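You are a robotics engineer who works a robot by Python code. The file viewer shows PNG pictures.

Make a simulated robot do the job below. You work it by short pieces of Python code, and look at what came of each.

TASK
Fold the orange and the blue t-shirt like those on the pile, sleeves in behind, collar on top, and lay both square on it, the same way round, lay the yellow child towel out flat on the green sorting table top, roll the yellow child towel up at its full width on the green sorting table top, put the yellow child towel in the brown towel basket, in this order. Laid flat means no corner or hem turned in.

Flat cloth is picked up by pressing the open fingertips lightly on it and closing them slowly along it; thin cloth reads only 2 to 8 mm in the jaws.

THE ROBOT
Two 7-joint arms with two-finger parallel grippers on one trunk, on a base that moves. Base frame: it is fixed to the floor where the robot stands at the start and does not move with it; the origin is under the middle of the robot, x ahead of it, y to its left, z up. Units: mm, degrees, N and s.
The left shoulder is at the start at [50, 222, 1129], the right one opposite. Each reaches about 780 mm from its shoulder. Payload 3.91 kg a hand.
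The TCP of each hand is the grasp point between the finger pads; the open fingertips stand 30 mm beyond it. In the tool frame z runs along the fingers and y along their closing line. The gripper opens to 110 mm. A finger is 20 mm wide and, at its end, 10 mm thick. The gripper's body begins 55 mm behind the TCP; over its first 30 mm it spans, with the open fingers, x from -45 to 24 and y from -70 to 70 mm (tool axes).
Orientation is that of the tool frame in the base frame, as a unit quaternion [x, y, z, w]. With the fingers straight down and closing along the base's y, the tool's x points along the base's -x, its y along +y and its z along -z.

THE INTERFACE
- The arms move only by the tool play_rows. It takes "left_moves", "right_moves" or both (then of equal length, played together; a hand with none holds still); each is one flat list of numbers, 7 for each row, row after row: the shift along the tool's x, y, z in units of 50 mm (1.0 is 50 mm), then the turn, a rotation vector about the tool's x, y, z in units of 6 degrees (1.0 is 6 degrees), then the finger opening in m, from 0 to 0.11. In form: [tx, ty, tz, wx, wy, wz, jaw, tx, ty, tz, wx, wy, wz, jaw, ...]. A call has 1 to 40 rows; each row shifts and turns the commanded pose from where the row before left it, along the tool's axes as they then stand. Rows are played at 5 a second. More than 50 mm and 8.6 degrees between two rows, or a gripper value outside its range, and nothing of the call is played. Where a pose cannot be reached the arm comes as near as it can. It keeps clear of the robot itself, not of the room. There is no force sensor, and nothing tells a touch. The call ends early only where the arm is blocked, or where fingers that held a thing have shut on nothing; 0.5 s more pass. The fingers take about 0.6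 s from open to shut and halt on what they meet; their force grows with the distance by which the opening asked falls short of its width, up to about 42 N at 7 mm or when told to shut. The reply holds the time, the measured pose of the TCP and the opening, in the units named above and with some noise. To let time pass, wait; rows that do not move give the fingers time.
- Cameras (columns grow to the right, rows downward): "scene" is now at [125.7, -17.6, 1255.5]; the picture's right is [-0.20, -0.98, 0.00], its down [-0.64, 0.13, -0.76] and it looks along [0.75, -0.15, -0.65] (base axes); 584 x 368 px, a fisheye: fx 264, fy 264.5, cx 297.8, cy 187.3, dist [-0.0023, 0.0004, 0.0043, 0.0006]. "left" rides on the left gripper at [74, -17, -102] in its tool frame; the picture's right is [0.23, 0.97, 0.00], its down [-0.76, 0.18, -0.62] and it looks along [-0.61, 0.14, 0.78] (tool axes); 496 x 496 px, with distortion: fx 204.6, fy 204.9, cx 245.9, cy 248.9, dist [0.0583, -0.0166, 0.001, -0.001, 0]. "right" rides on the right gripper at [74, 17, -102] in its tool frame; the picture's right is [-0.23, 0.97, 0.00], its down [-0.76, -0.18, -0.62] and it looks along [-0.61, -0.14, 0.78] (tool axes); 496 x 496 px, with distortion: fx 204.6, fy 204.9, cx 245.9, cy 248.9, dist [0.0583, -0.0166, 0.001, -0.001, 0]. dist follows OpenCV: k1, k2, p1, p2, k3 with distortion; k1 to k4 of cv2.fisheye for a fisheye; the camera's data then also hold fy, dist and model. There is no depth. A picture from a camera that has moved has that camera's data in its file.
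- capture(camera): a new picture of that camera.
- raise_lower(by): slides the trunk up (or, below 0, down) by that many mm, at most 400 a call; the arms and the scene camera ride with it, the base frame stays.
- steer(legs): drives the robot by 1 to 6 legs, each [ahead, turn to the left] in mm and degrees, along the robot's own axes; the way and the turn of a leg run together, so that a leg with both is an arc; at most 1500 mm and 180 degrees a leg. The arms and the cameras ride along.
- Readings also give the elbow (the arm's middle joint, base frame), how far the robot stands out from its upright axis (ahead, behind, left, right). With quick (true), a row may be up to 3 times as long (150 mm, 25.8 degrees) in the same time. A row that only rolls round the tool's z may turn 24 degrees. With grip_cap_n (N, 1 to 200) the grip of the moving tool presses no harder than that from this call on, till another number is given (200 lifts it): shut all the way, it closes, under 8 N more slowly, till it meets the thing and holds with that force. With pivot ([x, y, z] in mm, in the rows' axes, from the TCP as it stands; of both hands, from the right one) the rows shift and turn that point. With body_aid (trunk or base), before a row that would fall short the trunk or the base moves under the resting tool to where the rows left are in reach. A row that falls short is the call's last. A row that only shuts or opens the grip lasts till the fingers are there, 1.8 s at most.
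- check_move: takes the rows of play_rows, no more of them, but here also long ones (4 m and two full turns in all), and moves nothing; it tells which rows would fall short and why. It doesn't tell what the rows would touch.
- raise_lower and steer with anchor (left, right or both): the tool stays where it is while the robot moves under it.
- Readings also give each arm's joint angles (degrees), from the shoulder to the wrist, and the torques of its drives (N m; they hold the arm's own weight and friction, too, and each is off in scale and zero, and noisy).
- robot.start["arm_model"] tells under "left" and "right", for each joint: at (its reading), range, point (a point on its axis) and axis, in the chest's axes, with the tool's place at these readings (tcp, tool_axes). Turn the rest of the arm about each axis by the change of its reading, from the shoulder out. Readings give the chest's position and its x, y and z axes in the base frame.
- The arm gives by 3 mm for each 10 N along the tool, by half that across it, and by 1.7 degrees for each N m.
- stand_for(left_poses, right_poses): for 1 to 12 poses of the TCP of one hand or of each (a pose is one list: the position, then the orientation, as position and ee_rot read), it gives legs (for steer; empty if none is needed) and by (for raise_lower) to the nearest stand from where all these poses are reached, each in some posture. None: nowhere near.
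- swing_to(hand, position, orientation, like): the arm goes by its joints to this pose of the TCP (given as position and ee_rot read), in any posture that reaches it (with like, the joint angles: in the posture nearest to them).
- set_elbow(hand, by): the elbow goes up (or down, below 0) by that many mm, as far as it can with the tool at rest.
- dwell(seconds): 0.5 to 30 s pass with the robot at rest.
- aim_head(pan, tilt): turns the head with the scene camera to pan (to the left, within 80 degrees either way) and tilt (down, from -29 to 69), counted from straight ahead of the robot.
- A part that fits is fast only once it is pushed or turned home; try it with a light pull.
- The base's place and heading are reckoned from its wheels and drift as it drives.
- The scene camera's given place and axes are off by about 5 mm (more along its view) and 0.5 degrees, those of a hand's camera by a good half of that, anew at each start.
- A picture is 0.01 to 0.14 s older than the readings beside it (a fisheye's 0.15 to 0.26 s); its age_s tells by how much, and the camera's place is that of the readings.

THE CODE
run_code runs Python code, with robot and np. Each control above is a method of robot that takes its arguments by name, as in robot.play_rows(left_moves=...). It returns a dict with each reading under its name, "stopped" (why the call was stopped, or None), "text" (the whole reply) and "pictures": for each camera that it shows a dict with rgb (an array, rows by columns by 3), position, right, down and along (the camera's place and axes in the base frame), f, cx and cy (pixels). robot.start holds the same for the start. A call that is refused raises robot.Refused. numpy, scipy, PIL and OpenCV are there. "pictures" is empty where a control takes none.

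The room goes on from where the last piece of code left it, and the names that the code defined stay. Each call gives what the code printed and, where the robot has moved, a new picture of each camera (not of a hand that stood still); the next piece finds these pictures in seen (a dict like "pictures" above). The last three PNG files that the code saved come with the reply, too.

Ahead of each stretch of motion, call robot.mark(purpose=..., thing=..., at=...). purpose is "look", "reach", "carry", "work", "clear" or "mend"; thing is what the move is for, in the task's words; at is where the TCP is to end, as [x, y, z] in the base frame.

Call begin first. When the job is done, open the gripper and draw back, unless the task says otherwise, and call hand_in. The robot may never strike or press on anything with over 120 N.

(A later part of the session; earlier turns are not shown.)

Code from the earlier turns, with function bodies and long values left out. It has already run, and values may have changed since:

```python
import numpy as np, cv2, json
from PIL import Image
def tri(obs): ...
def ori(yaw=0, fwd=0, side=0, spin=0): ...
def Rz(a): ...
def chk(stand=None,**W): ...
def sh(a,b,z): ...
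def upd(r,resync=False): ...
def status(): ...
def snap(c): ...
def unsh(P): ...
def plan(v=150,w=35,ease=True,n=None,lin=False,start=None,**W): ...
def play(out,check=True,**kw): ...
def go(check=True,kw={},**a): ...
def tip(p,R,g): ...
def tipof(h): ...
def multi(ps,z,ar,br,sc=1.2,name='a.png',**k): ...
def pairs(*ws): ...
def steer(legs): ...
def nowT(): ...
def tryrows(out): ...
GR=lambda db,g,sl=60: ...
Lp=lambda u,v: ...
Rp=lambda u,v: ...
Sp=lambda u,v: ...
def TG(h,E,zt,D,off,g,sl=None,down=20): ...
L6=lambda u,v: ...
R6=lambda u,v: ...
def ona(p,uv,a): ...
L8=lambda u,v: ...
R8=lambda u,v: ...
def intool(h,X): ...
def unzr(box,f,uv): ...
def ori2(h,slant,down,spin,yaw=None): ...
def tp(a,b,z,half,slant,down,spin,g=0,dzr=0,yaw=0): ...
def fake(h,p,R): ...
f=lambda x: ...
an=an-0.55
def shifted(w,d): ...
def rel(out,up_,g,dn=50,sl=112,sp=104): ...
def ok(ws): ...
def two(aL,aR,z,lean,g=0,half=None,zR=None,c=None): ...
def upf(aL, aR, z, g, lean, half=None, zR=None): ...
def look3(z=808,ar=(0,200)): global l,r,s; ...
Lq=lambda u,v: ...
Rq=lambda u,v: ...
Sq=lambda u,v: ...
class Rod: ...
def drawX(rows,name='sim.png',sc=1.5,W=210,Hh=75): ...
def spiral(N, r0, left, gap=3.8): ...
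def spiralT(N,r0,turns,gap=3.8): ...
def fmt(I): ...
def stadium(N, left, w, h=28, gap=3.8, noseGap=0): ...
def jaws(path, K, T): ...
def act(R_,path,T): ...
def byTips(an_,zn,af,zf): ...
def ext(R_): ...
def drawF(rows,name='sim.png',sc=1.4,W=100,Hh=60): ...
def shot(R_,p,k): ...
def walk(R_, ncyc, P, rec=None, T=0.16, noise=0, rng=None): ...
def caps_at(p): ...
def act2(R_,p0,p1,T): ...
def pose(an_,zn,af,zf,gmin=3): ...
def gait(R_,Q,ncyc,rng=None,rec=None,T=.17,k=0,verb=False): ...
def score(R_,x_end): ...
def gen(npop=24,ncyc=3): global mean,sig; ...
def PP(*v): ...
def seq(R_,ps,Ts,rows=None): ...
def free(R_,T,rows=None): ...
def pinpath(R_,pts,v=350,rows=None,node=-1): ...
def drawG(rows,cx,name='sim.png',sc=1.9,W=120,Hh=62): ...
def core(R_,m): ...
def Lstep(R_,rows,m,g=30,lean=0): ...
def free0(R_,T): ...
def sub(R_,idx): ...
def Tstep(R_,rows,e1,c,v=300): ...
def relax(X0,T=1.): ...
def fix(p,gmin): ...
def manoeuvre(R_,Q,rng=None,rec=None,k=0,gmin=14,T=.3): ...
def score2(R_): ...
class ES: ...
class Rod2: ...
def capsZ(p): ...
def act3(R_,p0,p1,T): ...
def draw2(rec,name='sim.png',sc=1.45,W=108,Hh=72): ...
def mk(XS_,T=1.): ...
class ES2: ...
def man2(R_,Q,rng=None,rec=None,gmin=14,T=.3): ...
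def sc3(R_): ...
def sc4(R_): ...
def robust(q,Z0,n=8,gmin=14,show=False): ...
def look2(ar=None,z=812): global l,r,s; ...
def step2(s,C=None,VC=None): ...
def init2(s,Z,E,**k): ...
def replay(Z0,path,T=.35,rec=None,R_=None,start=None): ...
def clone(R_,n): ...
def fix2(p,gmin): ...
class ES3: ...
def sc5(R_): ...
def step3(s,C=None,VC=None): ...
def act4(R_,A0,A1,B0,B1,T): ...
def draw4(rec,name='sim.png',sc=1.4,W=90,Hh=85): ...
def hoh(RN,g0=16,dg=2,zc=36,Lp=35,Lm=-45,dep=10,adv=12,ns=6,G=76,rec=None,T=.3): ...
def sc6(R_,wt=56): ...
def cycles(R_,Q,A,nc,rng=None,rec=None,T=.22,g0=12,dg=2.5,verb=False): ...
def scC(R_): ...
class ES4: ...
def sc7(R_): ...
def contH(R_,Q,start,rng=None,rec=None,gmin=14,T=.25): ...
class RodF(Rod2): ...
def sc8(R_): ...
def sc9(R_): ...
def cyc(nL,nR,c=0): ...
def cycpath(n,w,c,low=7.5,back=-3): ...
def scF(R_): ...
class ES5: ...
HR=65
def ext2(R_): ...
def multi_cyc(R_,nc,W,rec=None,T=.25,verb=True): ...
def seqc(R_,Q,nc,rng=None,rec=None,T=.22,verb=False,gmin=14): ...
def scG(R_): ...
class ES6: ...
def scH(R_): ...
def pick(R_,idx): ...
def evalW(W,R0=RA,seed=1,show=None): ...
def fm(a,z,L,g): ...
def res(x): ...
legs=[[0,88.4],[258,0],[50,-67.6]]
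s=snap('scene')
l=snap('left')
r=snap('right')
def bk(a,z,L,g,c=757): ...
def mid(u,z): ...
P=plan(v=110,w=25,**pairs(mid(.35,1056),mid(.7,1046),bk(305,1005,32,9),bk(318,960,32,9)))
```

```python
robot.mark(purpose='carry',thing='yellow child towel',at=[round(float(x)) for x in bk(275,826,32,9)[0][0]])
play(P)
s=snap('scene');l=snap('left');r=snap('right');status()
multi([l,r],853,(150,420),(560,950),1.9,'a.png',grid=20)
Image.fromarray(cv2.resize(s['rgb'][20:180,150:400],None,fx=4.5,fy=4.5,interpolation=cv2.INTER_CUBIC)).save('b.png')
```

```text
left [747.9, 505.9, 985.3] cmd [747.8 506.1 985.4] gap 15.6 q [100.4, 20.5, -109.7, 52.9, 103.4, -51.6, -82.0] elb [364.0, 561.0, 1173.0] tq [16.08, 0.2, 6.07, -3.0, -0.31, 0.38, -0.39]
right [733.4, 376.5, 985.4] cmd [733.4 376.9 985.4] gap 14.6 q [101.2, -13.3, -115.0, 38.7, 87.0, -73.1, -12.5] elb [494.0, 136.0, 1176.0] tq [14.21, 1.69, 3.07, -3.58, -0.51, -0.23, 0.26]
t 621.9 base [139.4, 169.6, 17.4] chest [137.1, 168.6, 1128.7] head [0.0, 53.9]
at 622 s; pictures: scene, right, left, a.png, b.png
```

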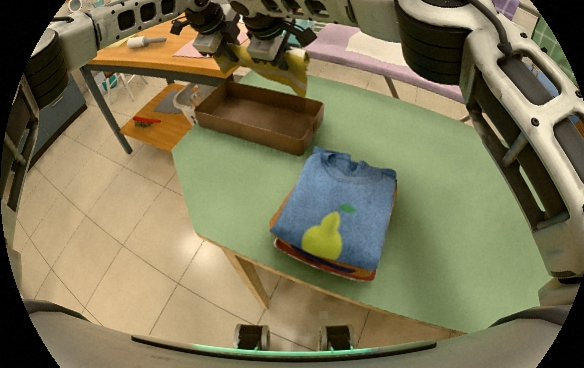

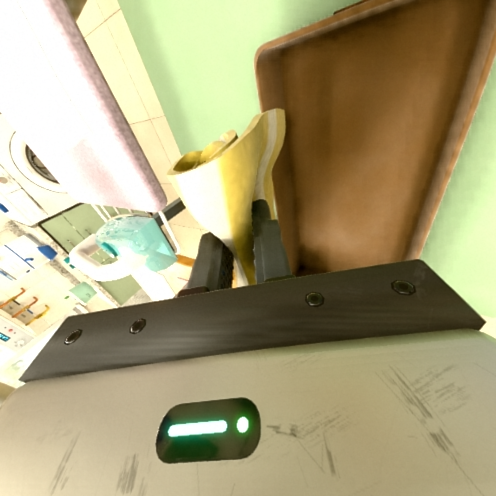

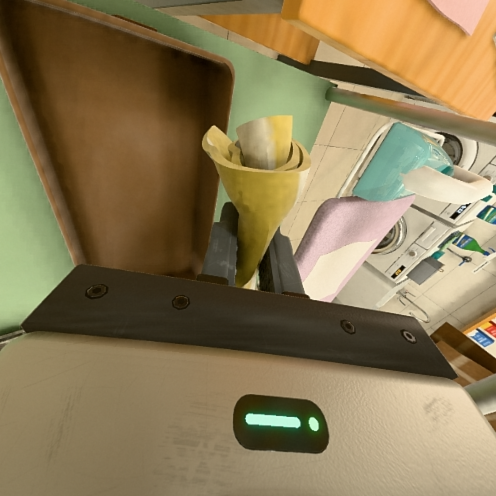

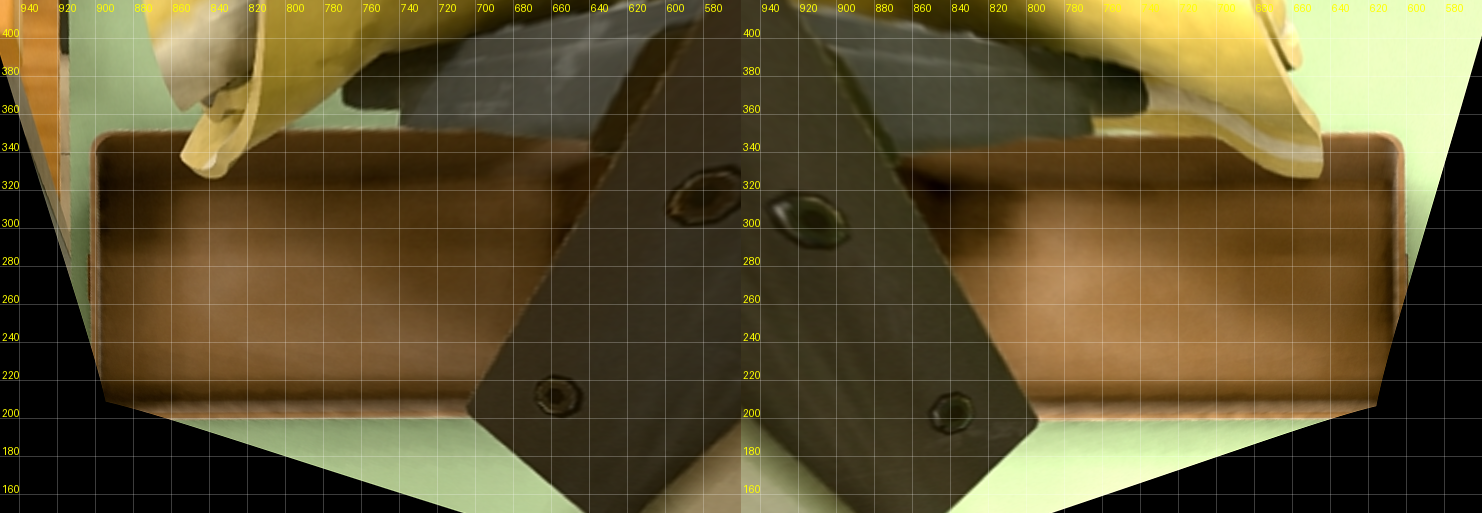

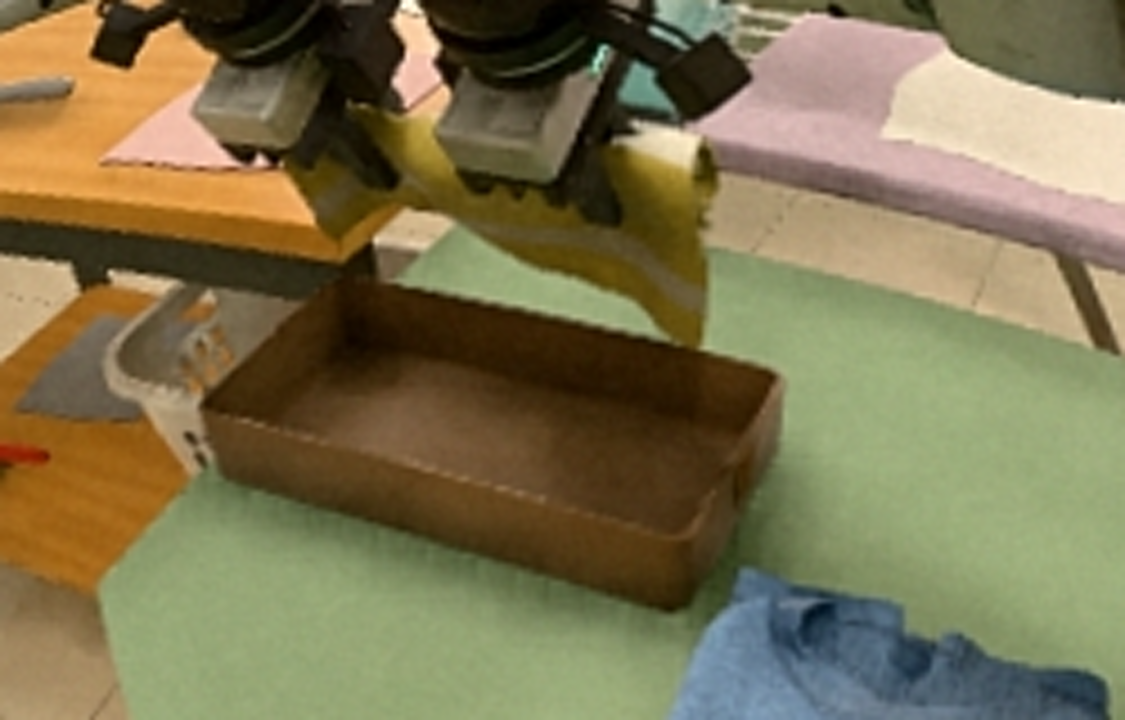

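```python
for o in ([(s,(304.9,96.7)),(r,(281,111))],[(s,(224.4,73.3)),(l,(214,125))]):
    t=tri(o);print(unsh(t[0]),t[1])
def bk(a,z,L,g,c=752): return two(a,a,z,L,g/1000,c=c)
go(v=55,w=20,**pairs(bk(329,912,33,9),bk(322,890,34,9),bk(304,864,35,9)))
s=snap('scene');l=snap('left');r=snap('right');status()
Image.fromarray(cv2.resize(s['rgb'][20:180,150:400],None,fx=4.5,fy=4.5,interpolation=cv2.INTER_CUBIC)).save('b.png')
look2()
```

```text
[314.3 643.6 884.2] [1.0, 1.0]
[308.9 865.  907.8] [0.4, 0.4]
left [732.5, 503.0, 888.8] cmd [732.  502.8 888.6] gap 15.6 q [93.7, 23.1, -116.9, 60.4, 97.0, -36.0, -74.1] elb [358.0, 574.0, 1139.0] tq [16.3, 0.5, 5.96, -2.92, -0.4, 0.56, -0.28]
right [717.2, 373.5, 888.0] cmd [717.6 373.6 888.6] gap 14.6 q [92.9, -12.7, -120.9, 45.8, 77.6, -66.2, 0.8] elb [500.0, 134.0, 1134.0] tq [14.6, 1.44, 2.68, -2.9, -0.64, -0.52, 0.25]
t 625.6 base [139.4, 169.6, 17.4] chest [137.2, 168.7, 1129.7] head [0.0, 53.9]
at 626 s; pictures: scene, right, left, b.png, h.png
```

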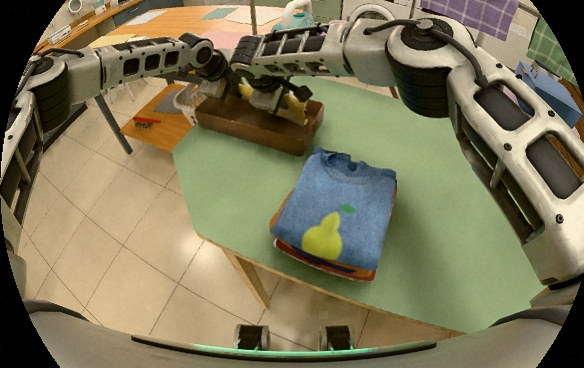

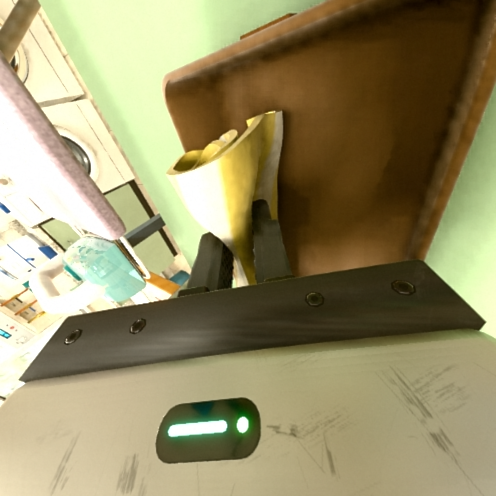

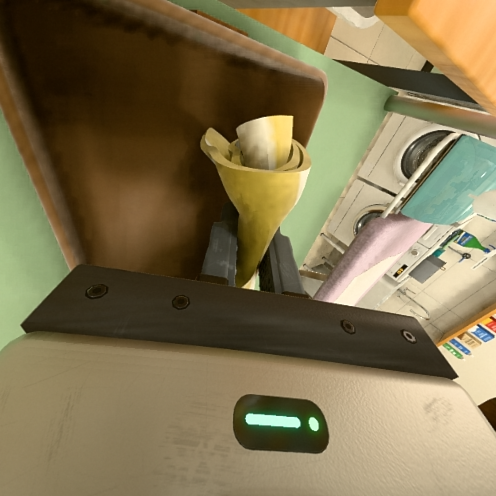

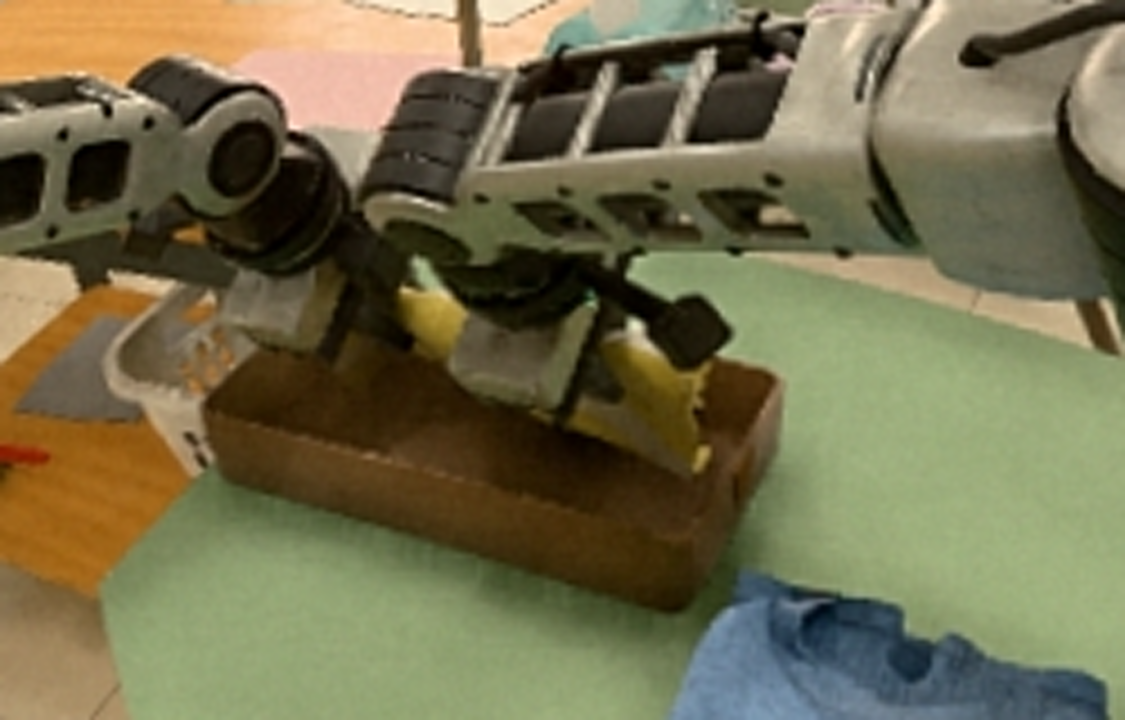

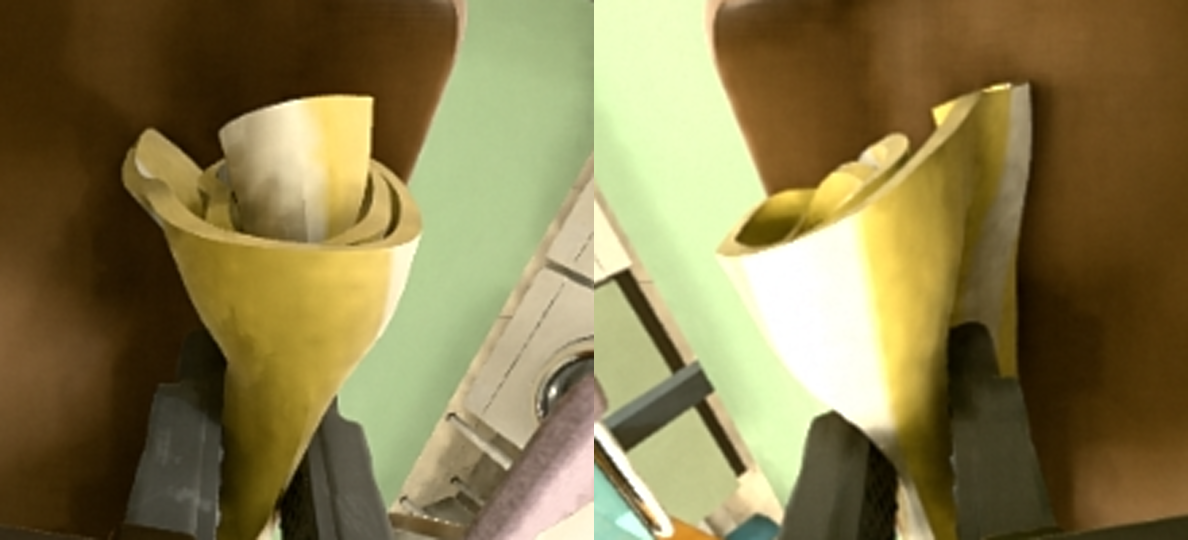

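```python
go(v=40,w=20,**pairs(bk(289,852,35,9),bk(274,838,34,9),bk(265,828,33,9)))
status()
look2()
Image.fromarray(cv2.resize(s['rgb'][20:180,150:400],None,fx=4.5,fy=4.5,interpolation=cv2.INTER_CUBIC)).save('b.png')
```

```text
left [694.4, 507.1, 852.7] cmd [694.1 507.  853.2] gap 15.6 q [93.5, 28.1, -121.1, 70.4, 89.1, -32.2, -64.9] elb [342.0, 595.0, 1136.0] tq [15.24, 0.34, 6.04, -2.52, -0.38, 0.35, -0.33]
right [679.5, 377.6, 852.3] cmd [679.7 377.8 853.2] gap 14.6 q [90.6, -12.9, -121.5, 51.9, 75.2, -66.8, 8.0] elb [500.0, 134.0, 1122.0] tq [14.23, 1.5, 3.72, -2.2, -0.5, -0.58, 0.28]
t 627.7 base [139.4, 169.6, 17.4] chest [137.2, 168.7, 1129.7] head [0.0, 53.9]
at 628 s; pictures: scene, right, left, h.png, b.png
```

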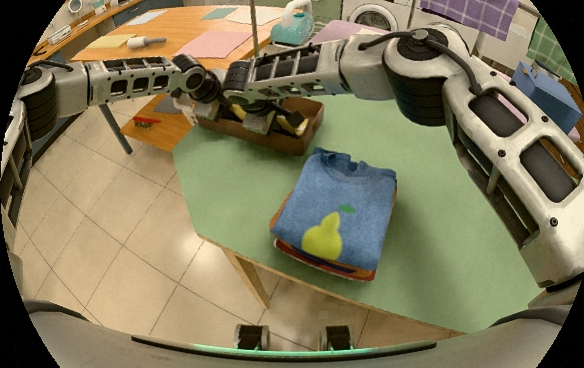

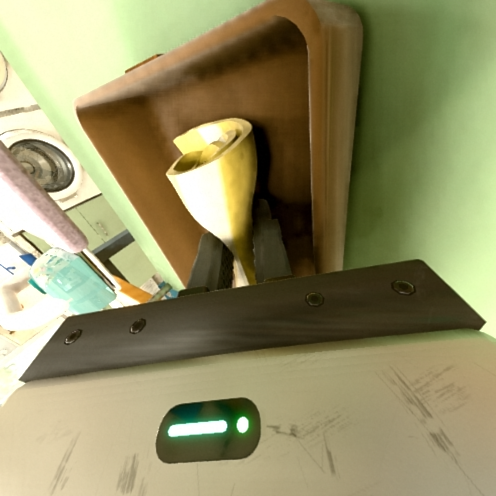

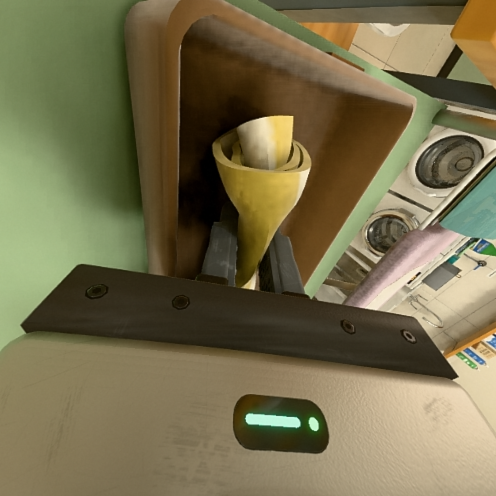

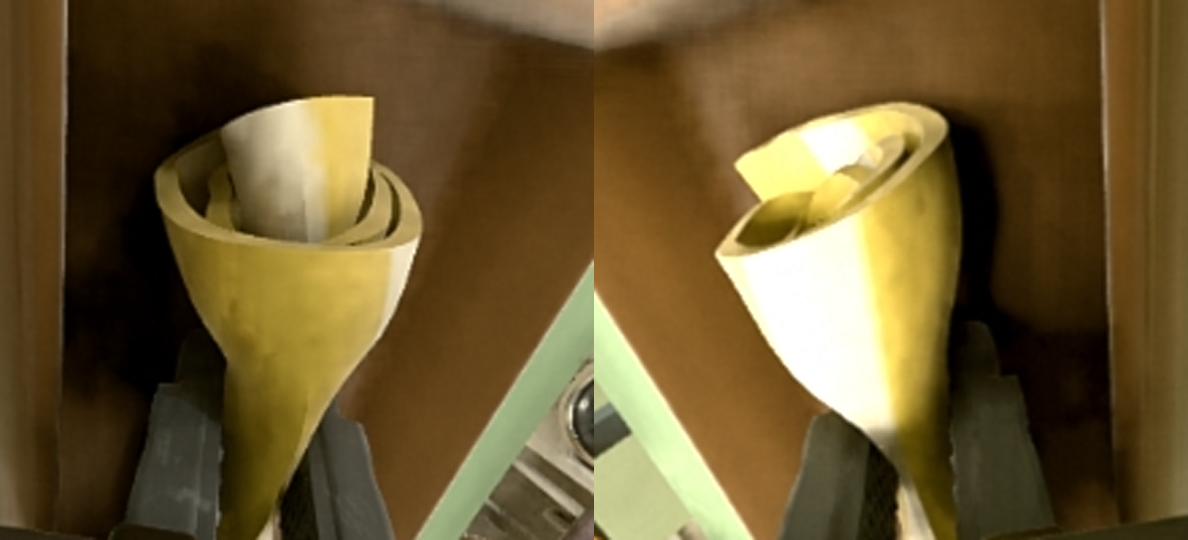

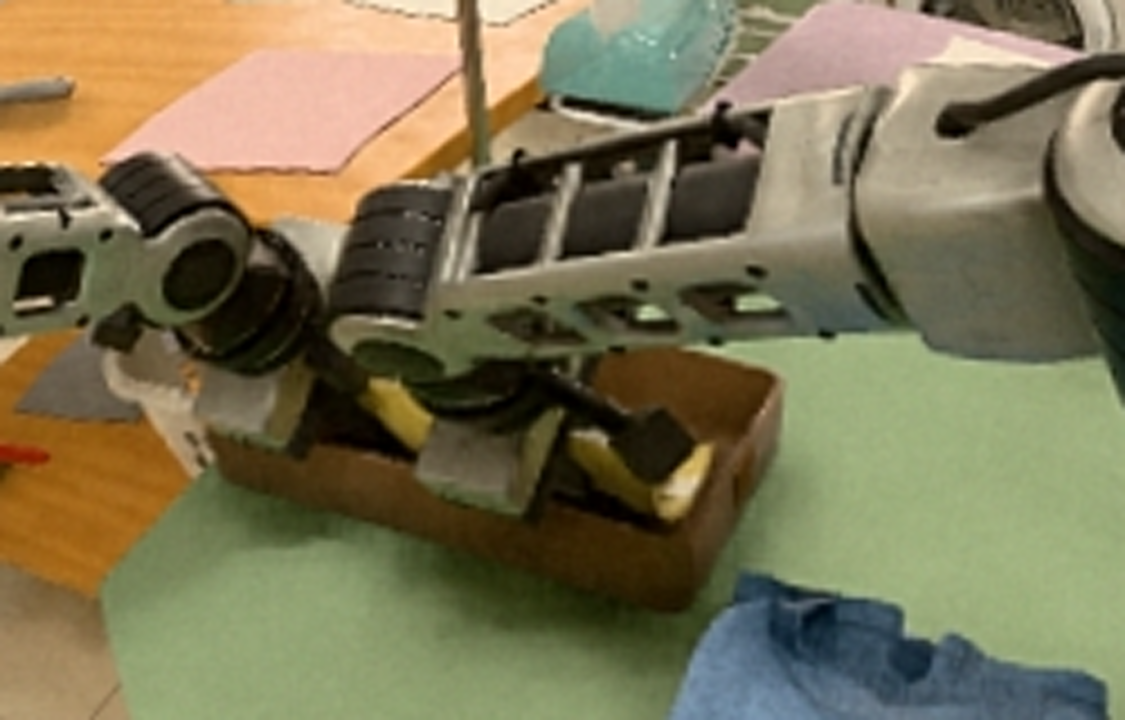

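```python
for L in (4,6,8,10,12):
    print(L,tryrows(plan(v=30,w=20,lin=True,n=11,**pairs(bk(272,826,20,36),bk(279,824,L,60),bk(279,826,L,76))))[:120])
```

```text
4 right hand would fall short: row 9 (row 9: joint 2 at its end (1 is at the shoulder); short by 3.0 mm and 3.0 degrees; n
6 right hand would fall short: row 9 (row 9: joint 2 at its end (1 is at the shoulder); short by 5.0 mm and 3.0 degrees; n
8 every row is in reach
10 right hand would fall short: row 10 (row 10: the arm is stretched; short by 4.0 mm and 2.0 degrees; the last pose is in 
12 every row is in reach
at 628 s; pictures: scene
```

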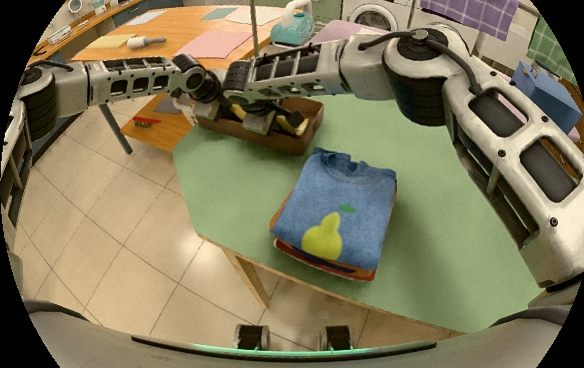

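```python
robot.mark(purpose='clear',thing='yellow child towel',at=[round(float(x)) for x in bk(262,910,14,76)[0][0]])
go(v=30,w=20,lin=True,n=11,**pairs(bk(271,826,22,34),bk(277,824,13,58),bk(277,825,13,76)))
status()
look2()
multi([l,r],825,(170,380),(580,930),2.1,'a.png',grid=20)
```

```text
left [716.0, 504.4, 853.9] cmd [715.6 504.7 854.2] gap 76.6 q [86.9, 9.8, -111.8, 33.2, 108.0, -62.3, -91.8] elb [393.0, 514.0, 1106.0] tq [16.51, 0.55, 3.72, -1.78, -0.07, 0.3, 0.06]
right [701.4, 374.7, 853.4] cmd [701.2 375.5 854.2] gap 76.3 q [82.6, -20.1, -107.9, 16.1, 91.2, -72.9, -27.7] elb [473.0, 165.0, 1089.0] tq [15.12, -0.7, 1.72, -1.19, -0.26, 0.15, 0.04]
t 630.2 base [139.4, 169.6, 17.4] chest [137.2, 168.6, 1129.7] head [0.0, 53.9]
at 630 s; pictures: scene, right, left, h.png, a.png
```

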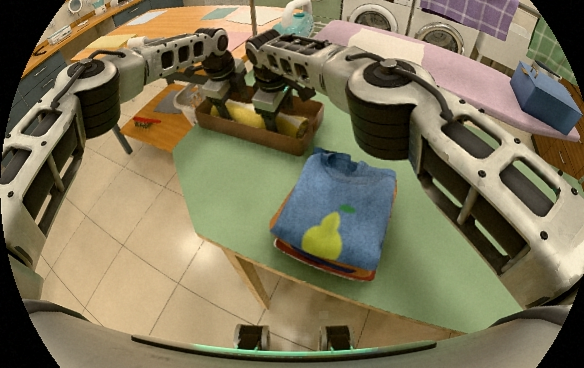

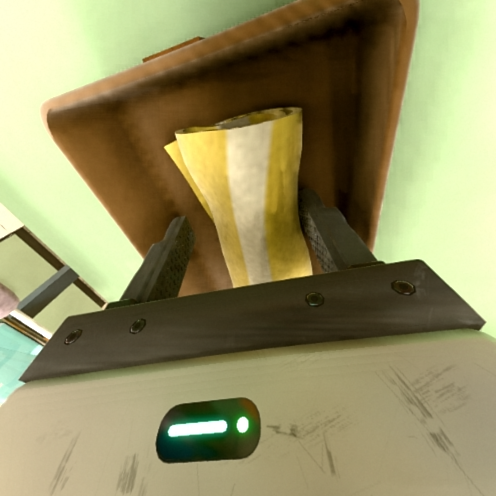

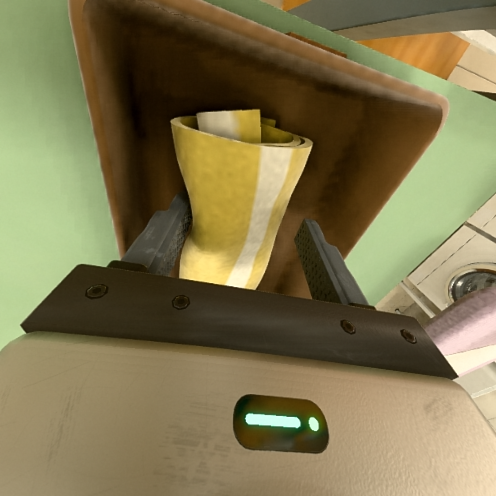

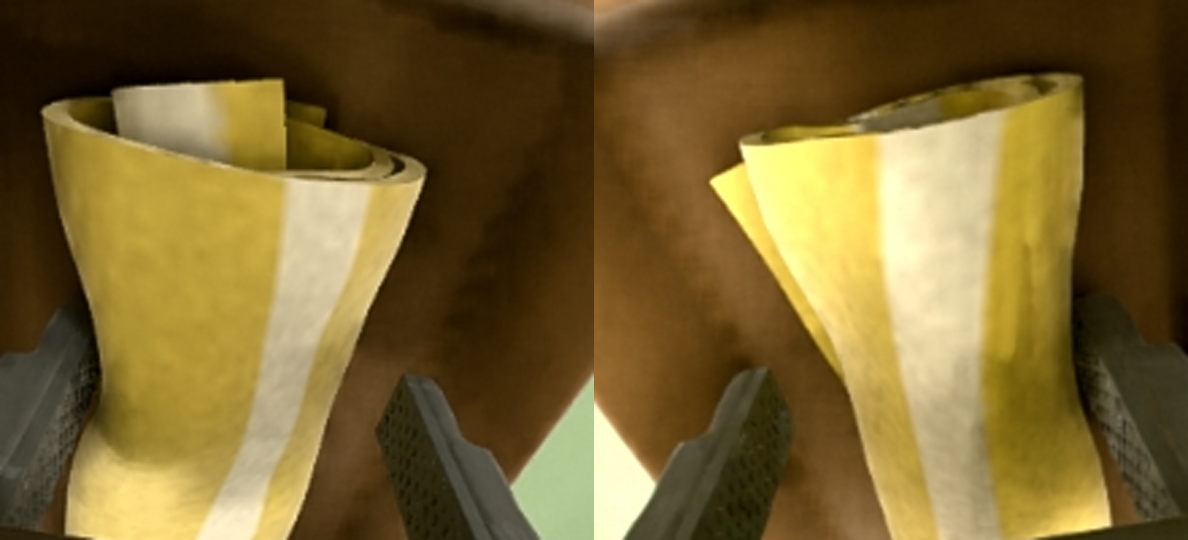

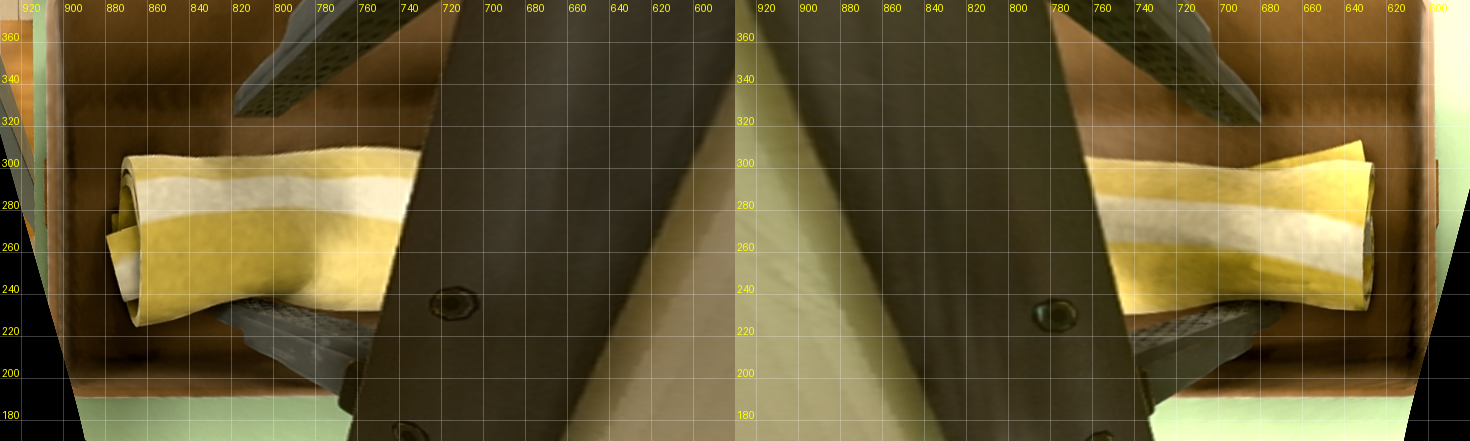

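```python
P=plan(v=35,w=20,**pairs(two(287,289,838,17,.070,c=752),two(300,306,854,22,.066,c=752),two(300,306,875,24,.070,c=752),bk(272,925,24,90)))
print(tryrows(P));play(P)
upd(robot.dwell(seconds=1))
look2()
multi([l,r],825,(170,380),(580,930),2.1,'a.png',grid=20)
Image.fromarray(cv2.resize(s['rgb'][20:180,150:400],None,fx=4.5,fy=4.5,interpolation=cv2.INTER_CUBIC)).save('b.png')
```

```text
every row is in reach
at 635 s; pictures: scene, right, left, h.png, a.png, b.png
```

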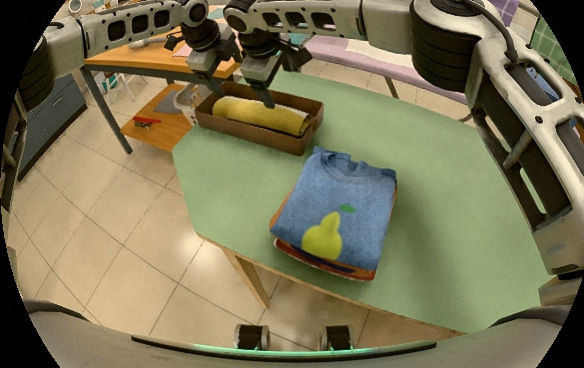

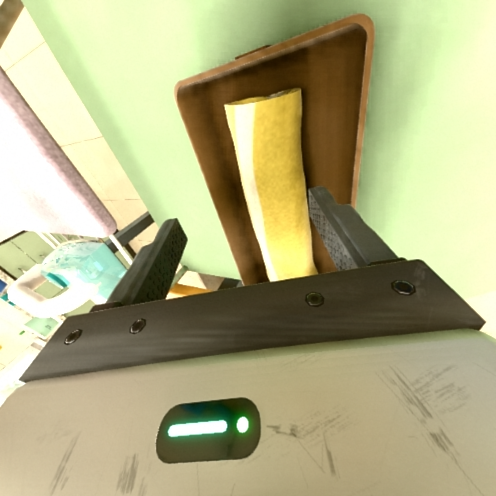

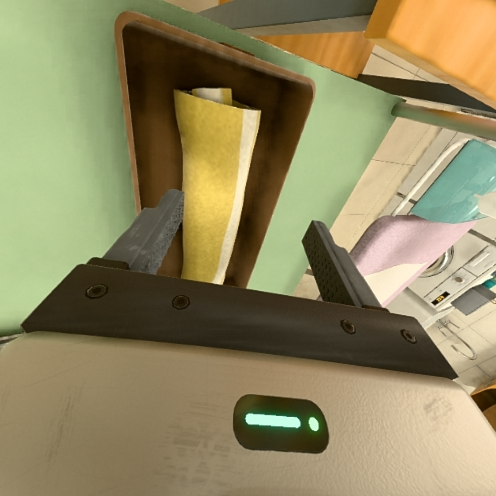

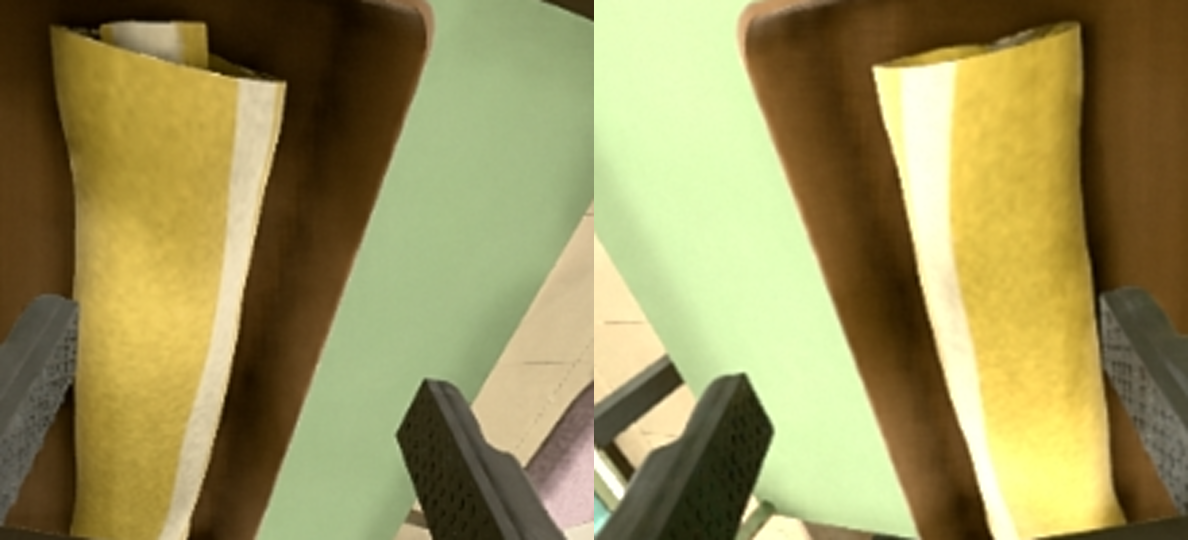

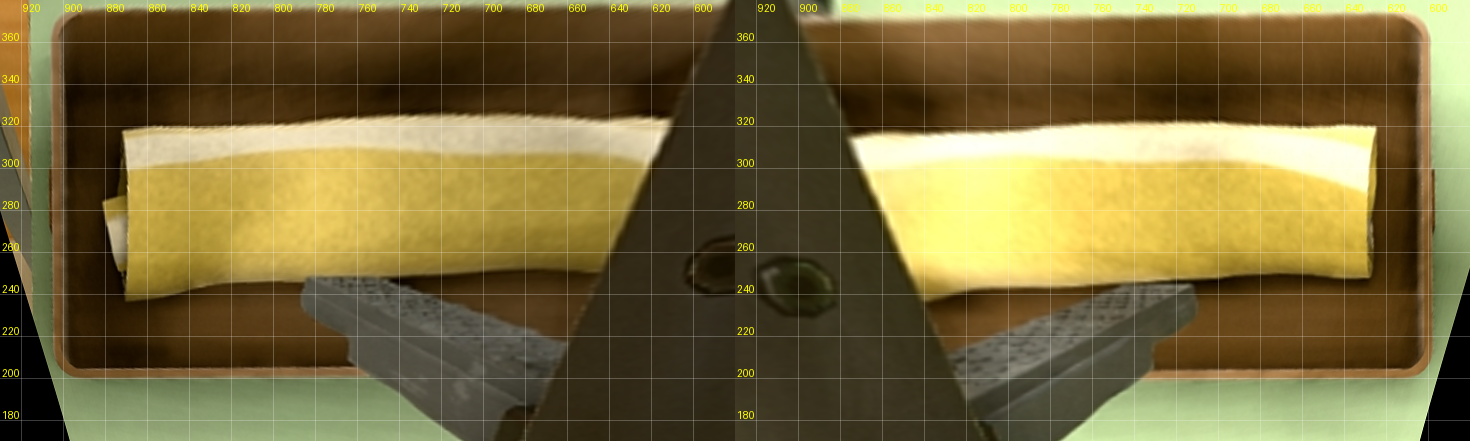

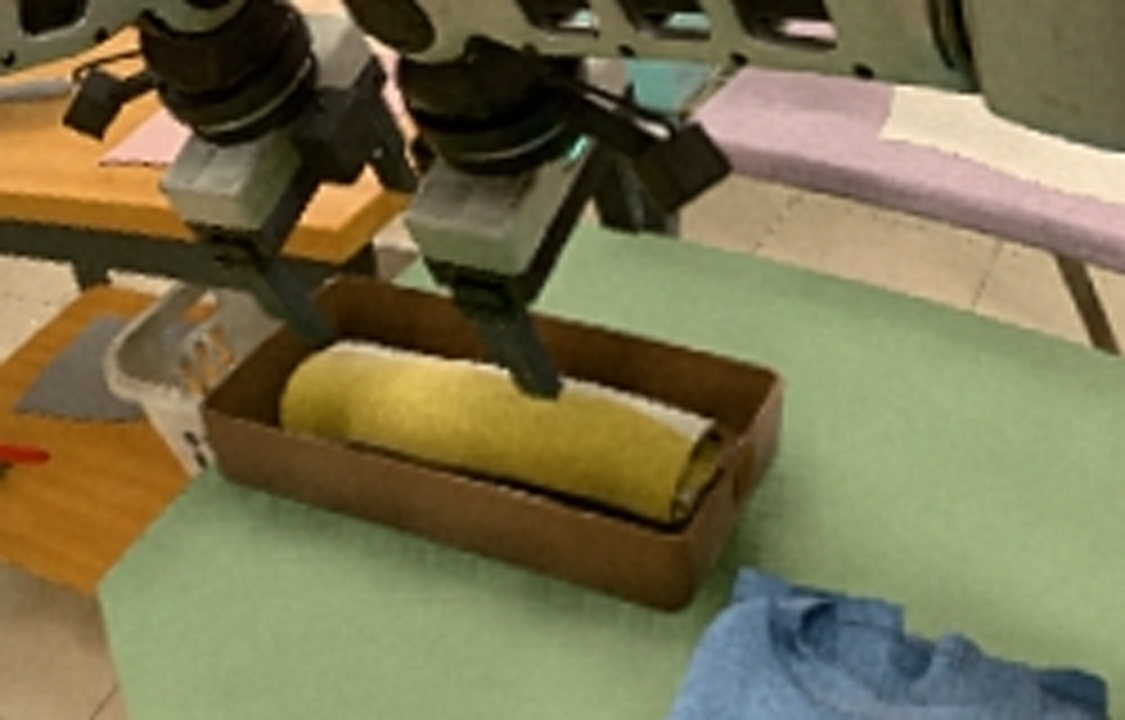

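```python
st=nowT();yaw=an+st[2]
def rest(f,half,z,L):
    c=sh(st[0],st[1],0)+Rz(yaw)@np.array([f,0,z]);e=Rz(yaw)@np.array([0,half,0.])
    return tip(c+e,ori(yaw,L,0,-90),.1),tip(c-e,ori(yaw,L,0,90),.1)
w=rest(410,150,1045,28)
P=plan(v=130,w=30,**pairs(bk(235,1000,26,100,c=735),w));t=tryrows(P);print(t)
if 'every row' in t:
    robot.mark(purpose='clear',thing='yellow child towel',at=[round(float(x)) for x in w[0][0]])
    play(P);upd(robot.dwell(seconds=1.5))
    s=snap('scene');l=snap('left');r=snap('right');status()
    Image.fromarray(cv2.resize(s['rgb'][60:300,160:440],None,fx=4,fy=4,interpolation=cv2.INTER_CUBIC)).save('b.png')
    multi([s,r],895,(-80,260),(320,640),2,'a.png',grid=20)
```

```text
every row is in reach
left [469.9, 430.4, 1070.5] cmd [ 470.   430.1 1071.5] gap 100.1 q [140.6, 43.3, -120.2, 129.6, 93.5, -69.2, -8.3] elb [209.0, 624.0, 1300.0] tq [8.78, -2.55, 5.63, -3.63, -0.33, 0.01, 0.01]
right [559.6, 143.3, 1071.3] cmd [ 559.8  143.9 1071.5] gap 99.6 q [124.6, 47.2, -102.6, 128.8, 88.7, -80.9, -9.1] elb [483.0, -172.0, 1249.0] tq [8.34, -1.89, 5.12, -2.54, -0.46, 0.03, 0.01]
t 640.0 base [139.4, 169.6, 17.4] chest [137.1, 168.6, 1129.6] head [0.0, 53.9]
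at 640 s; pictures: scene, right, left, b.png, a.png
```

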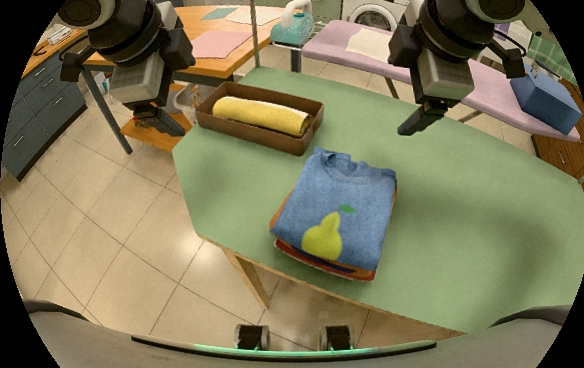

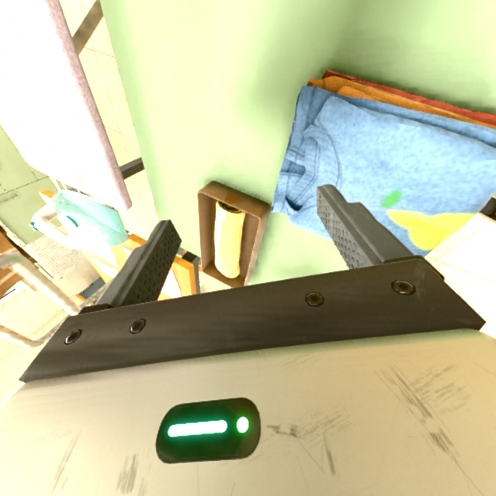

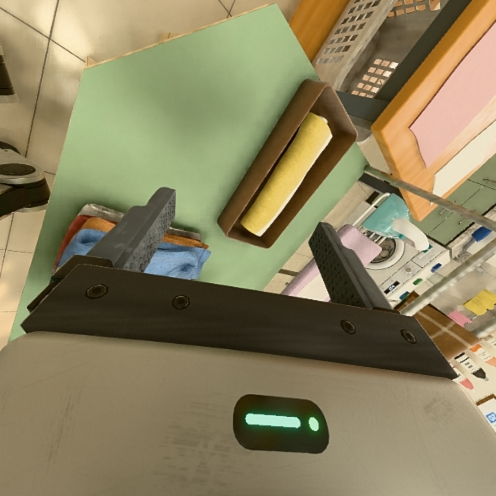

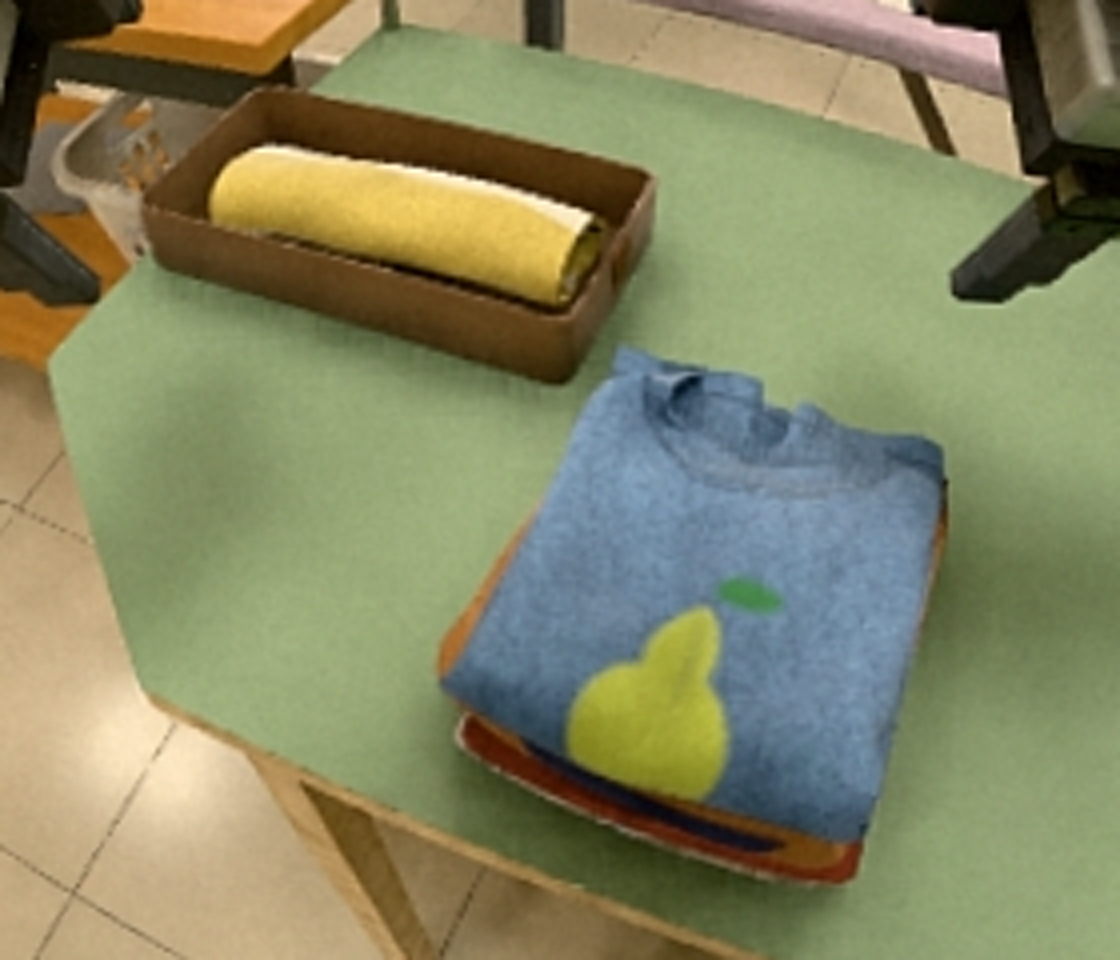

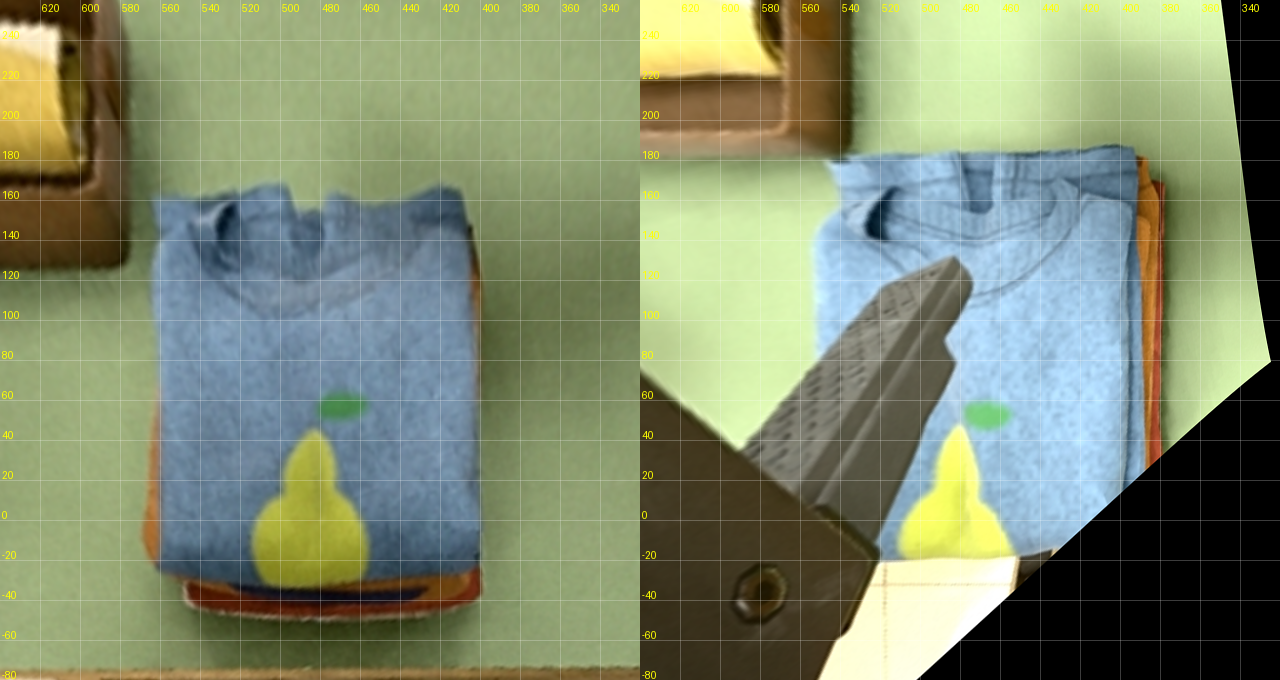

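Request:
hand_in()

```text
Handed in.
```

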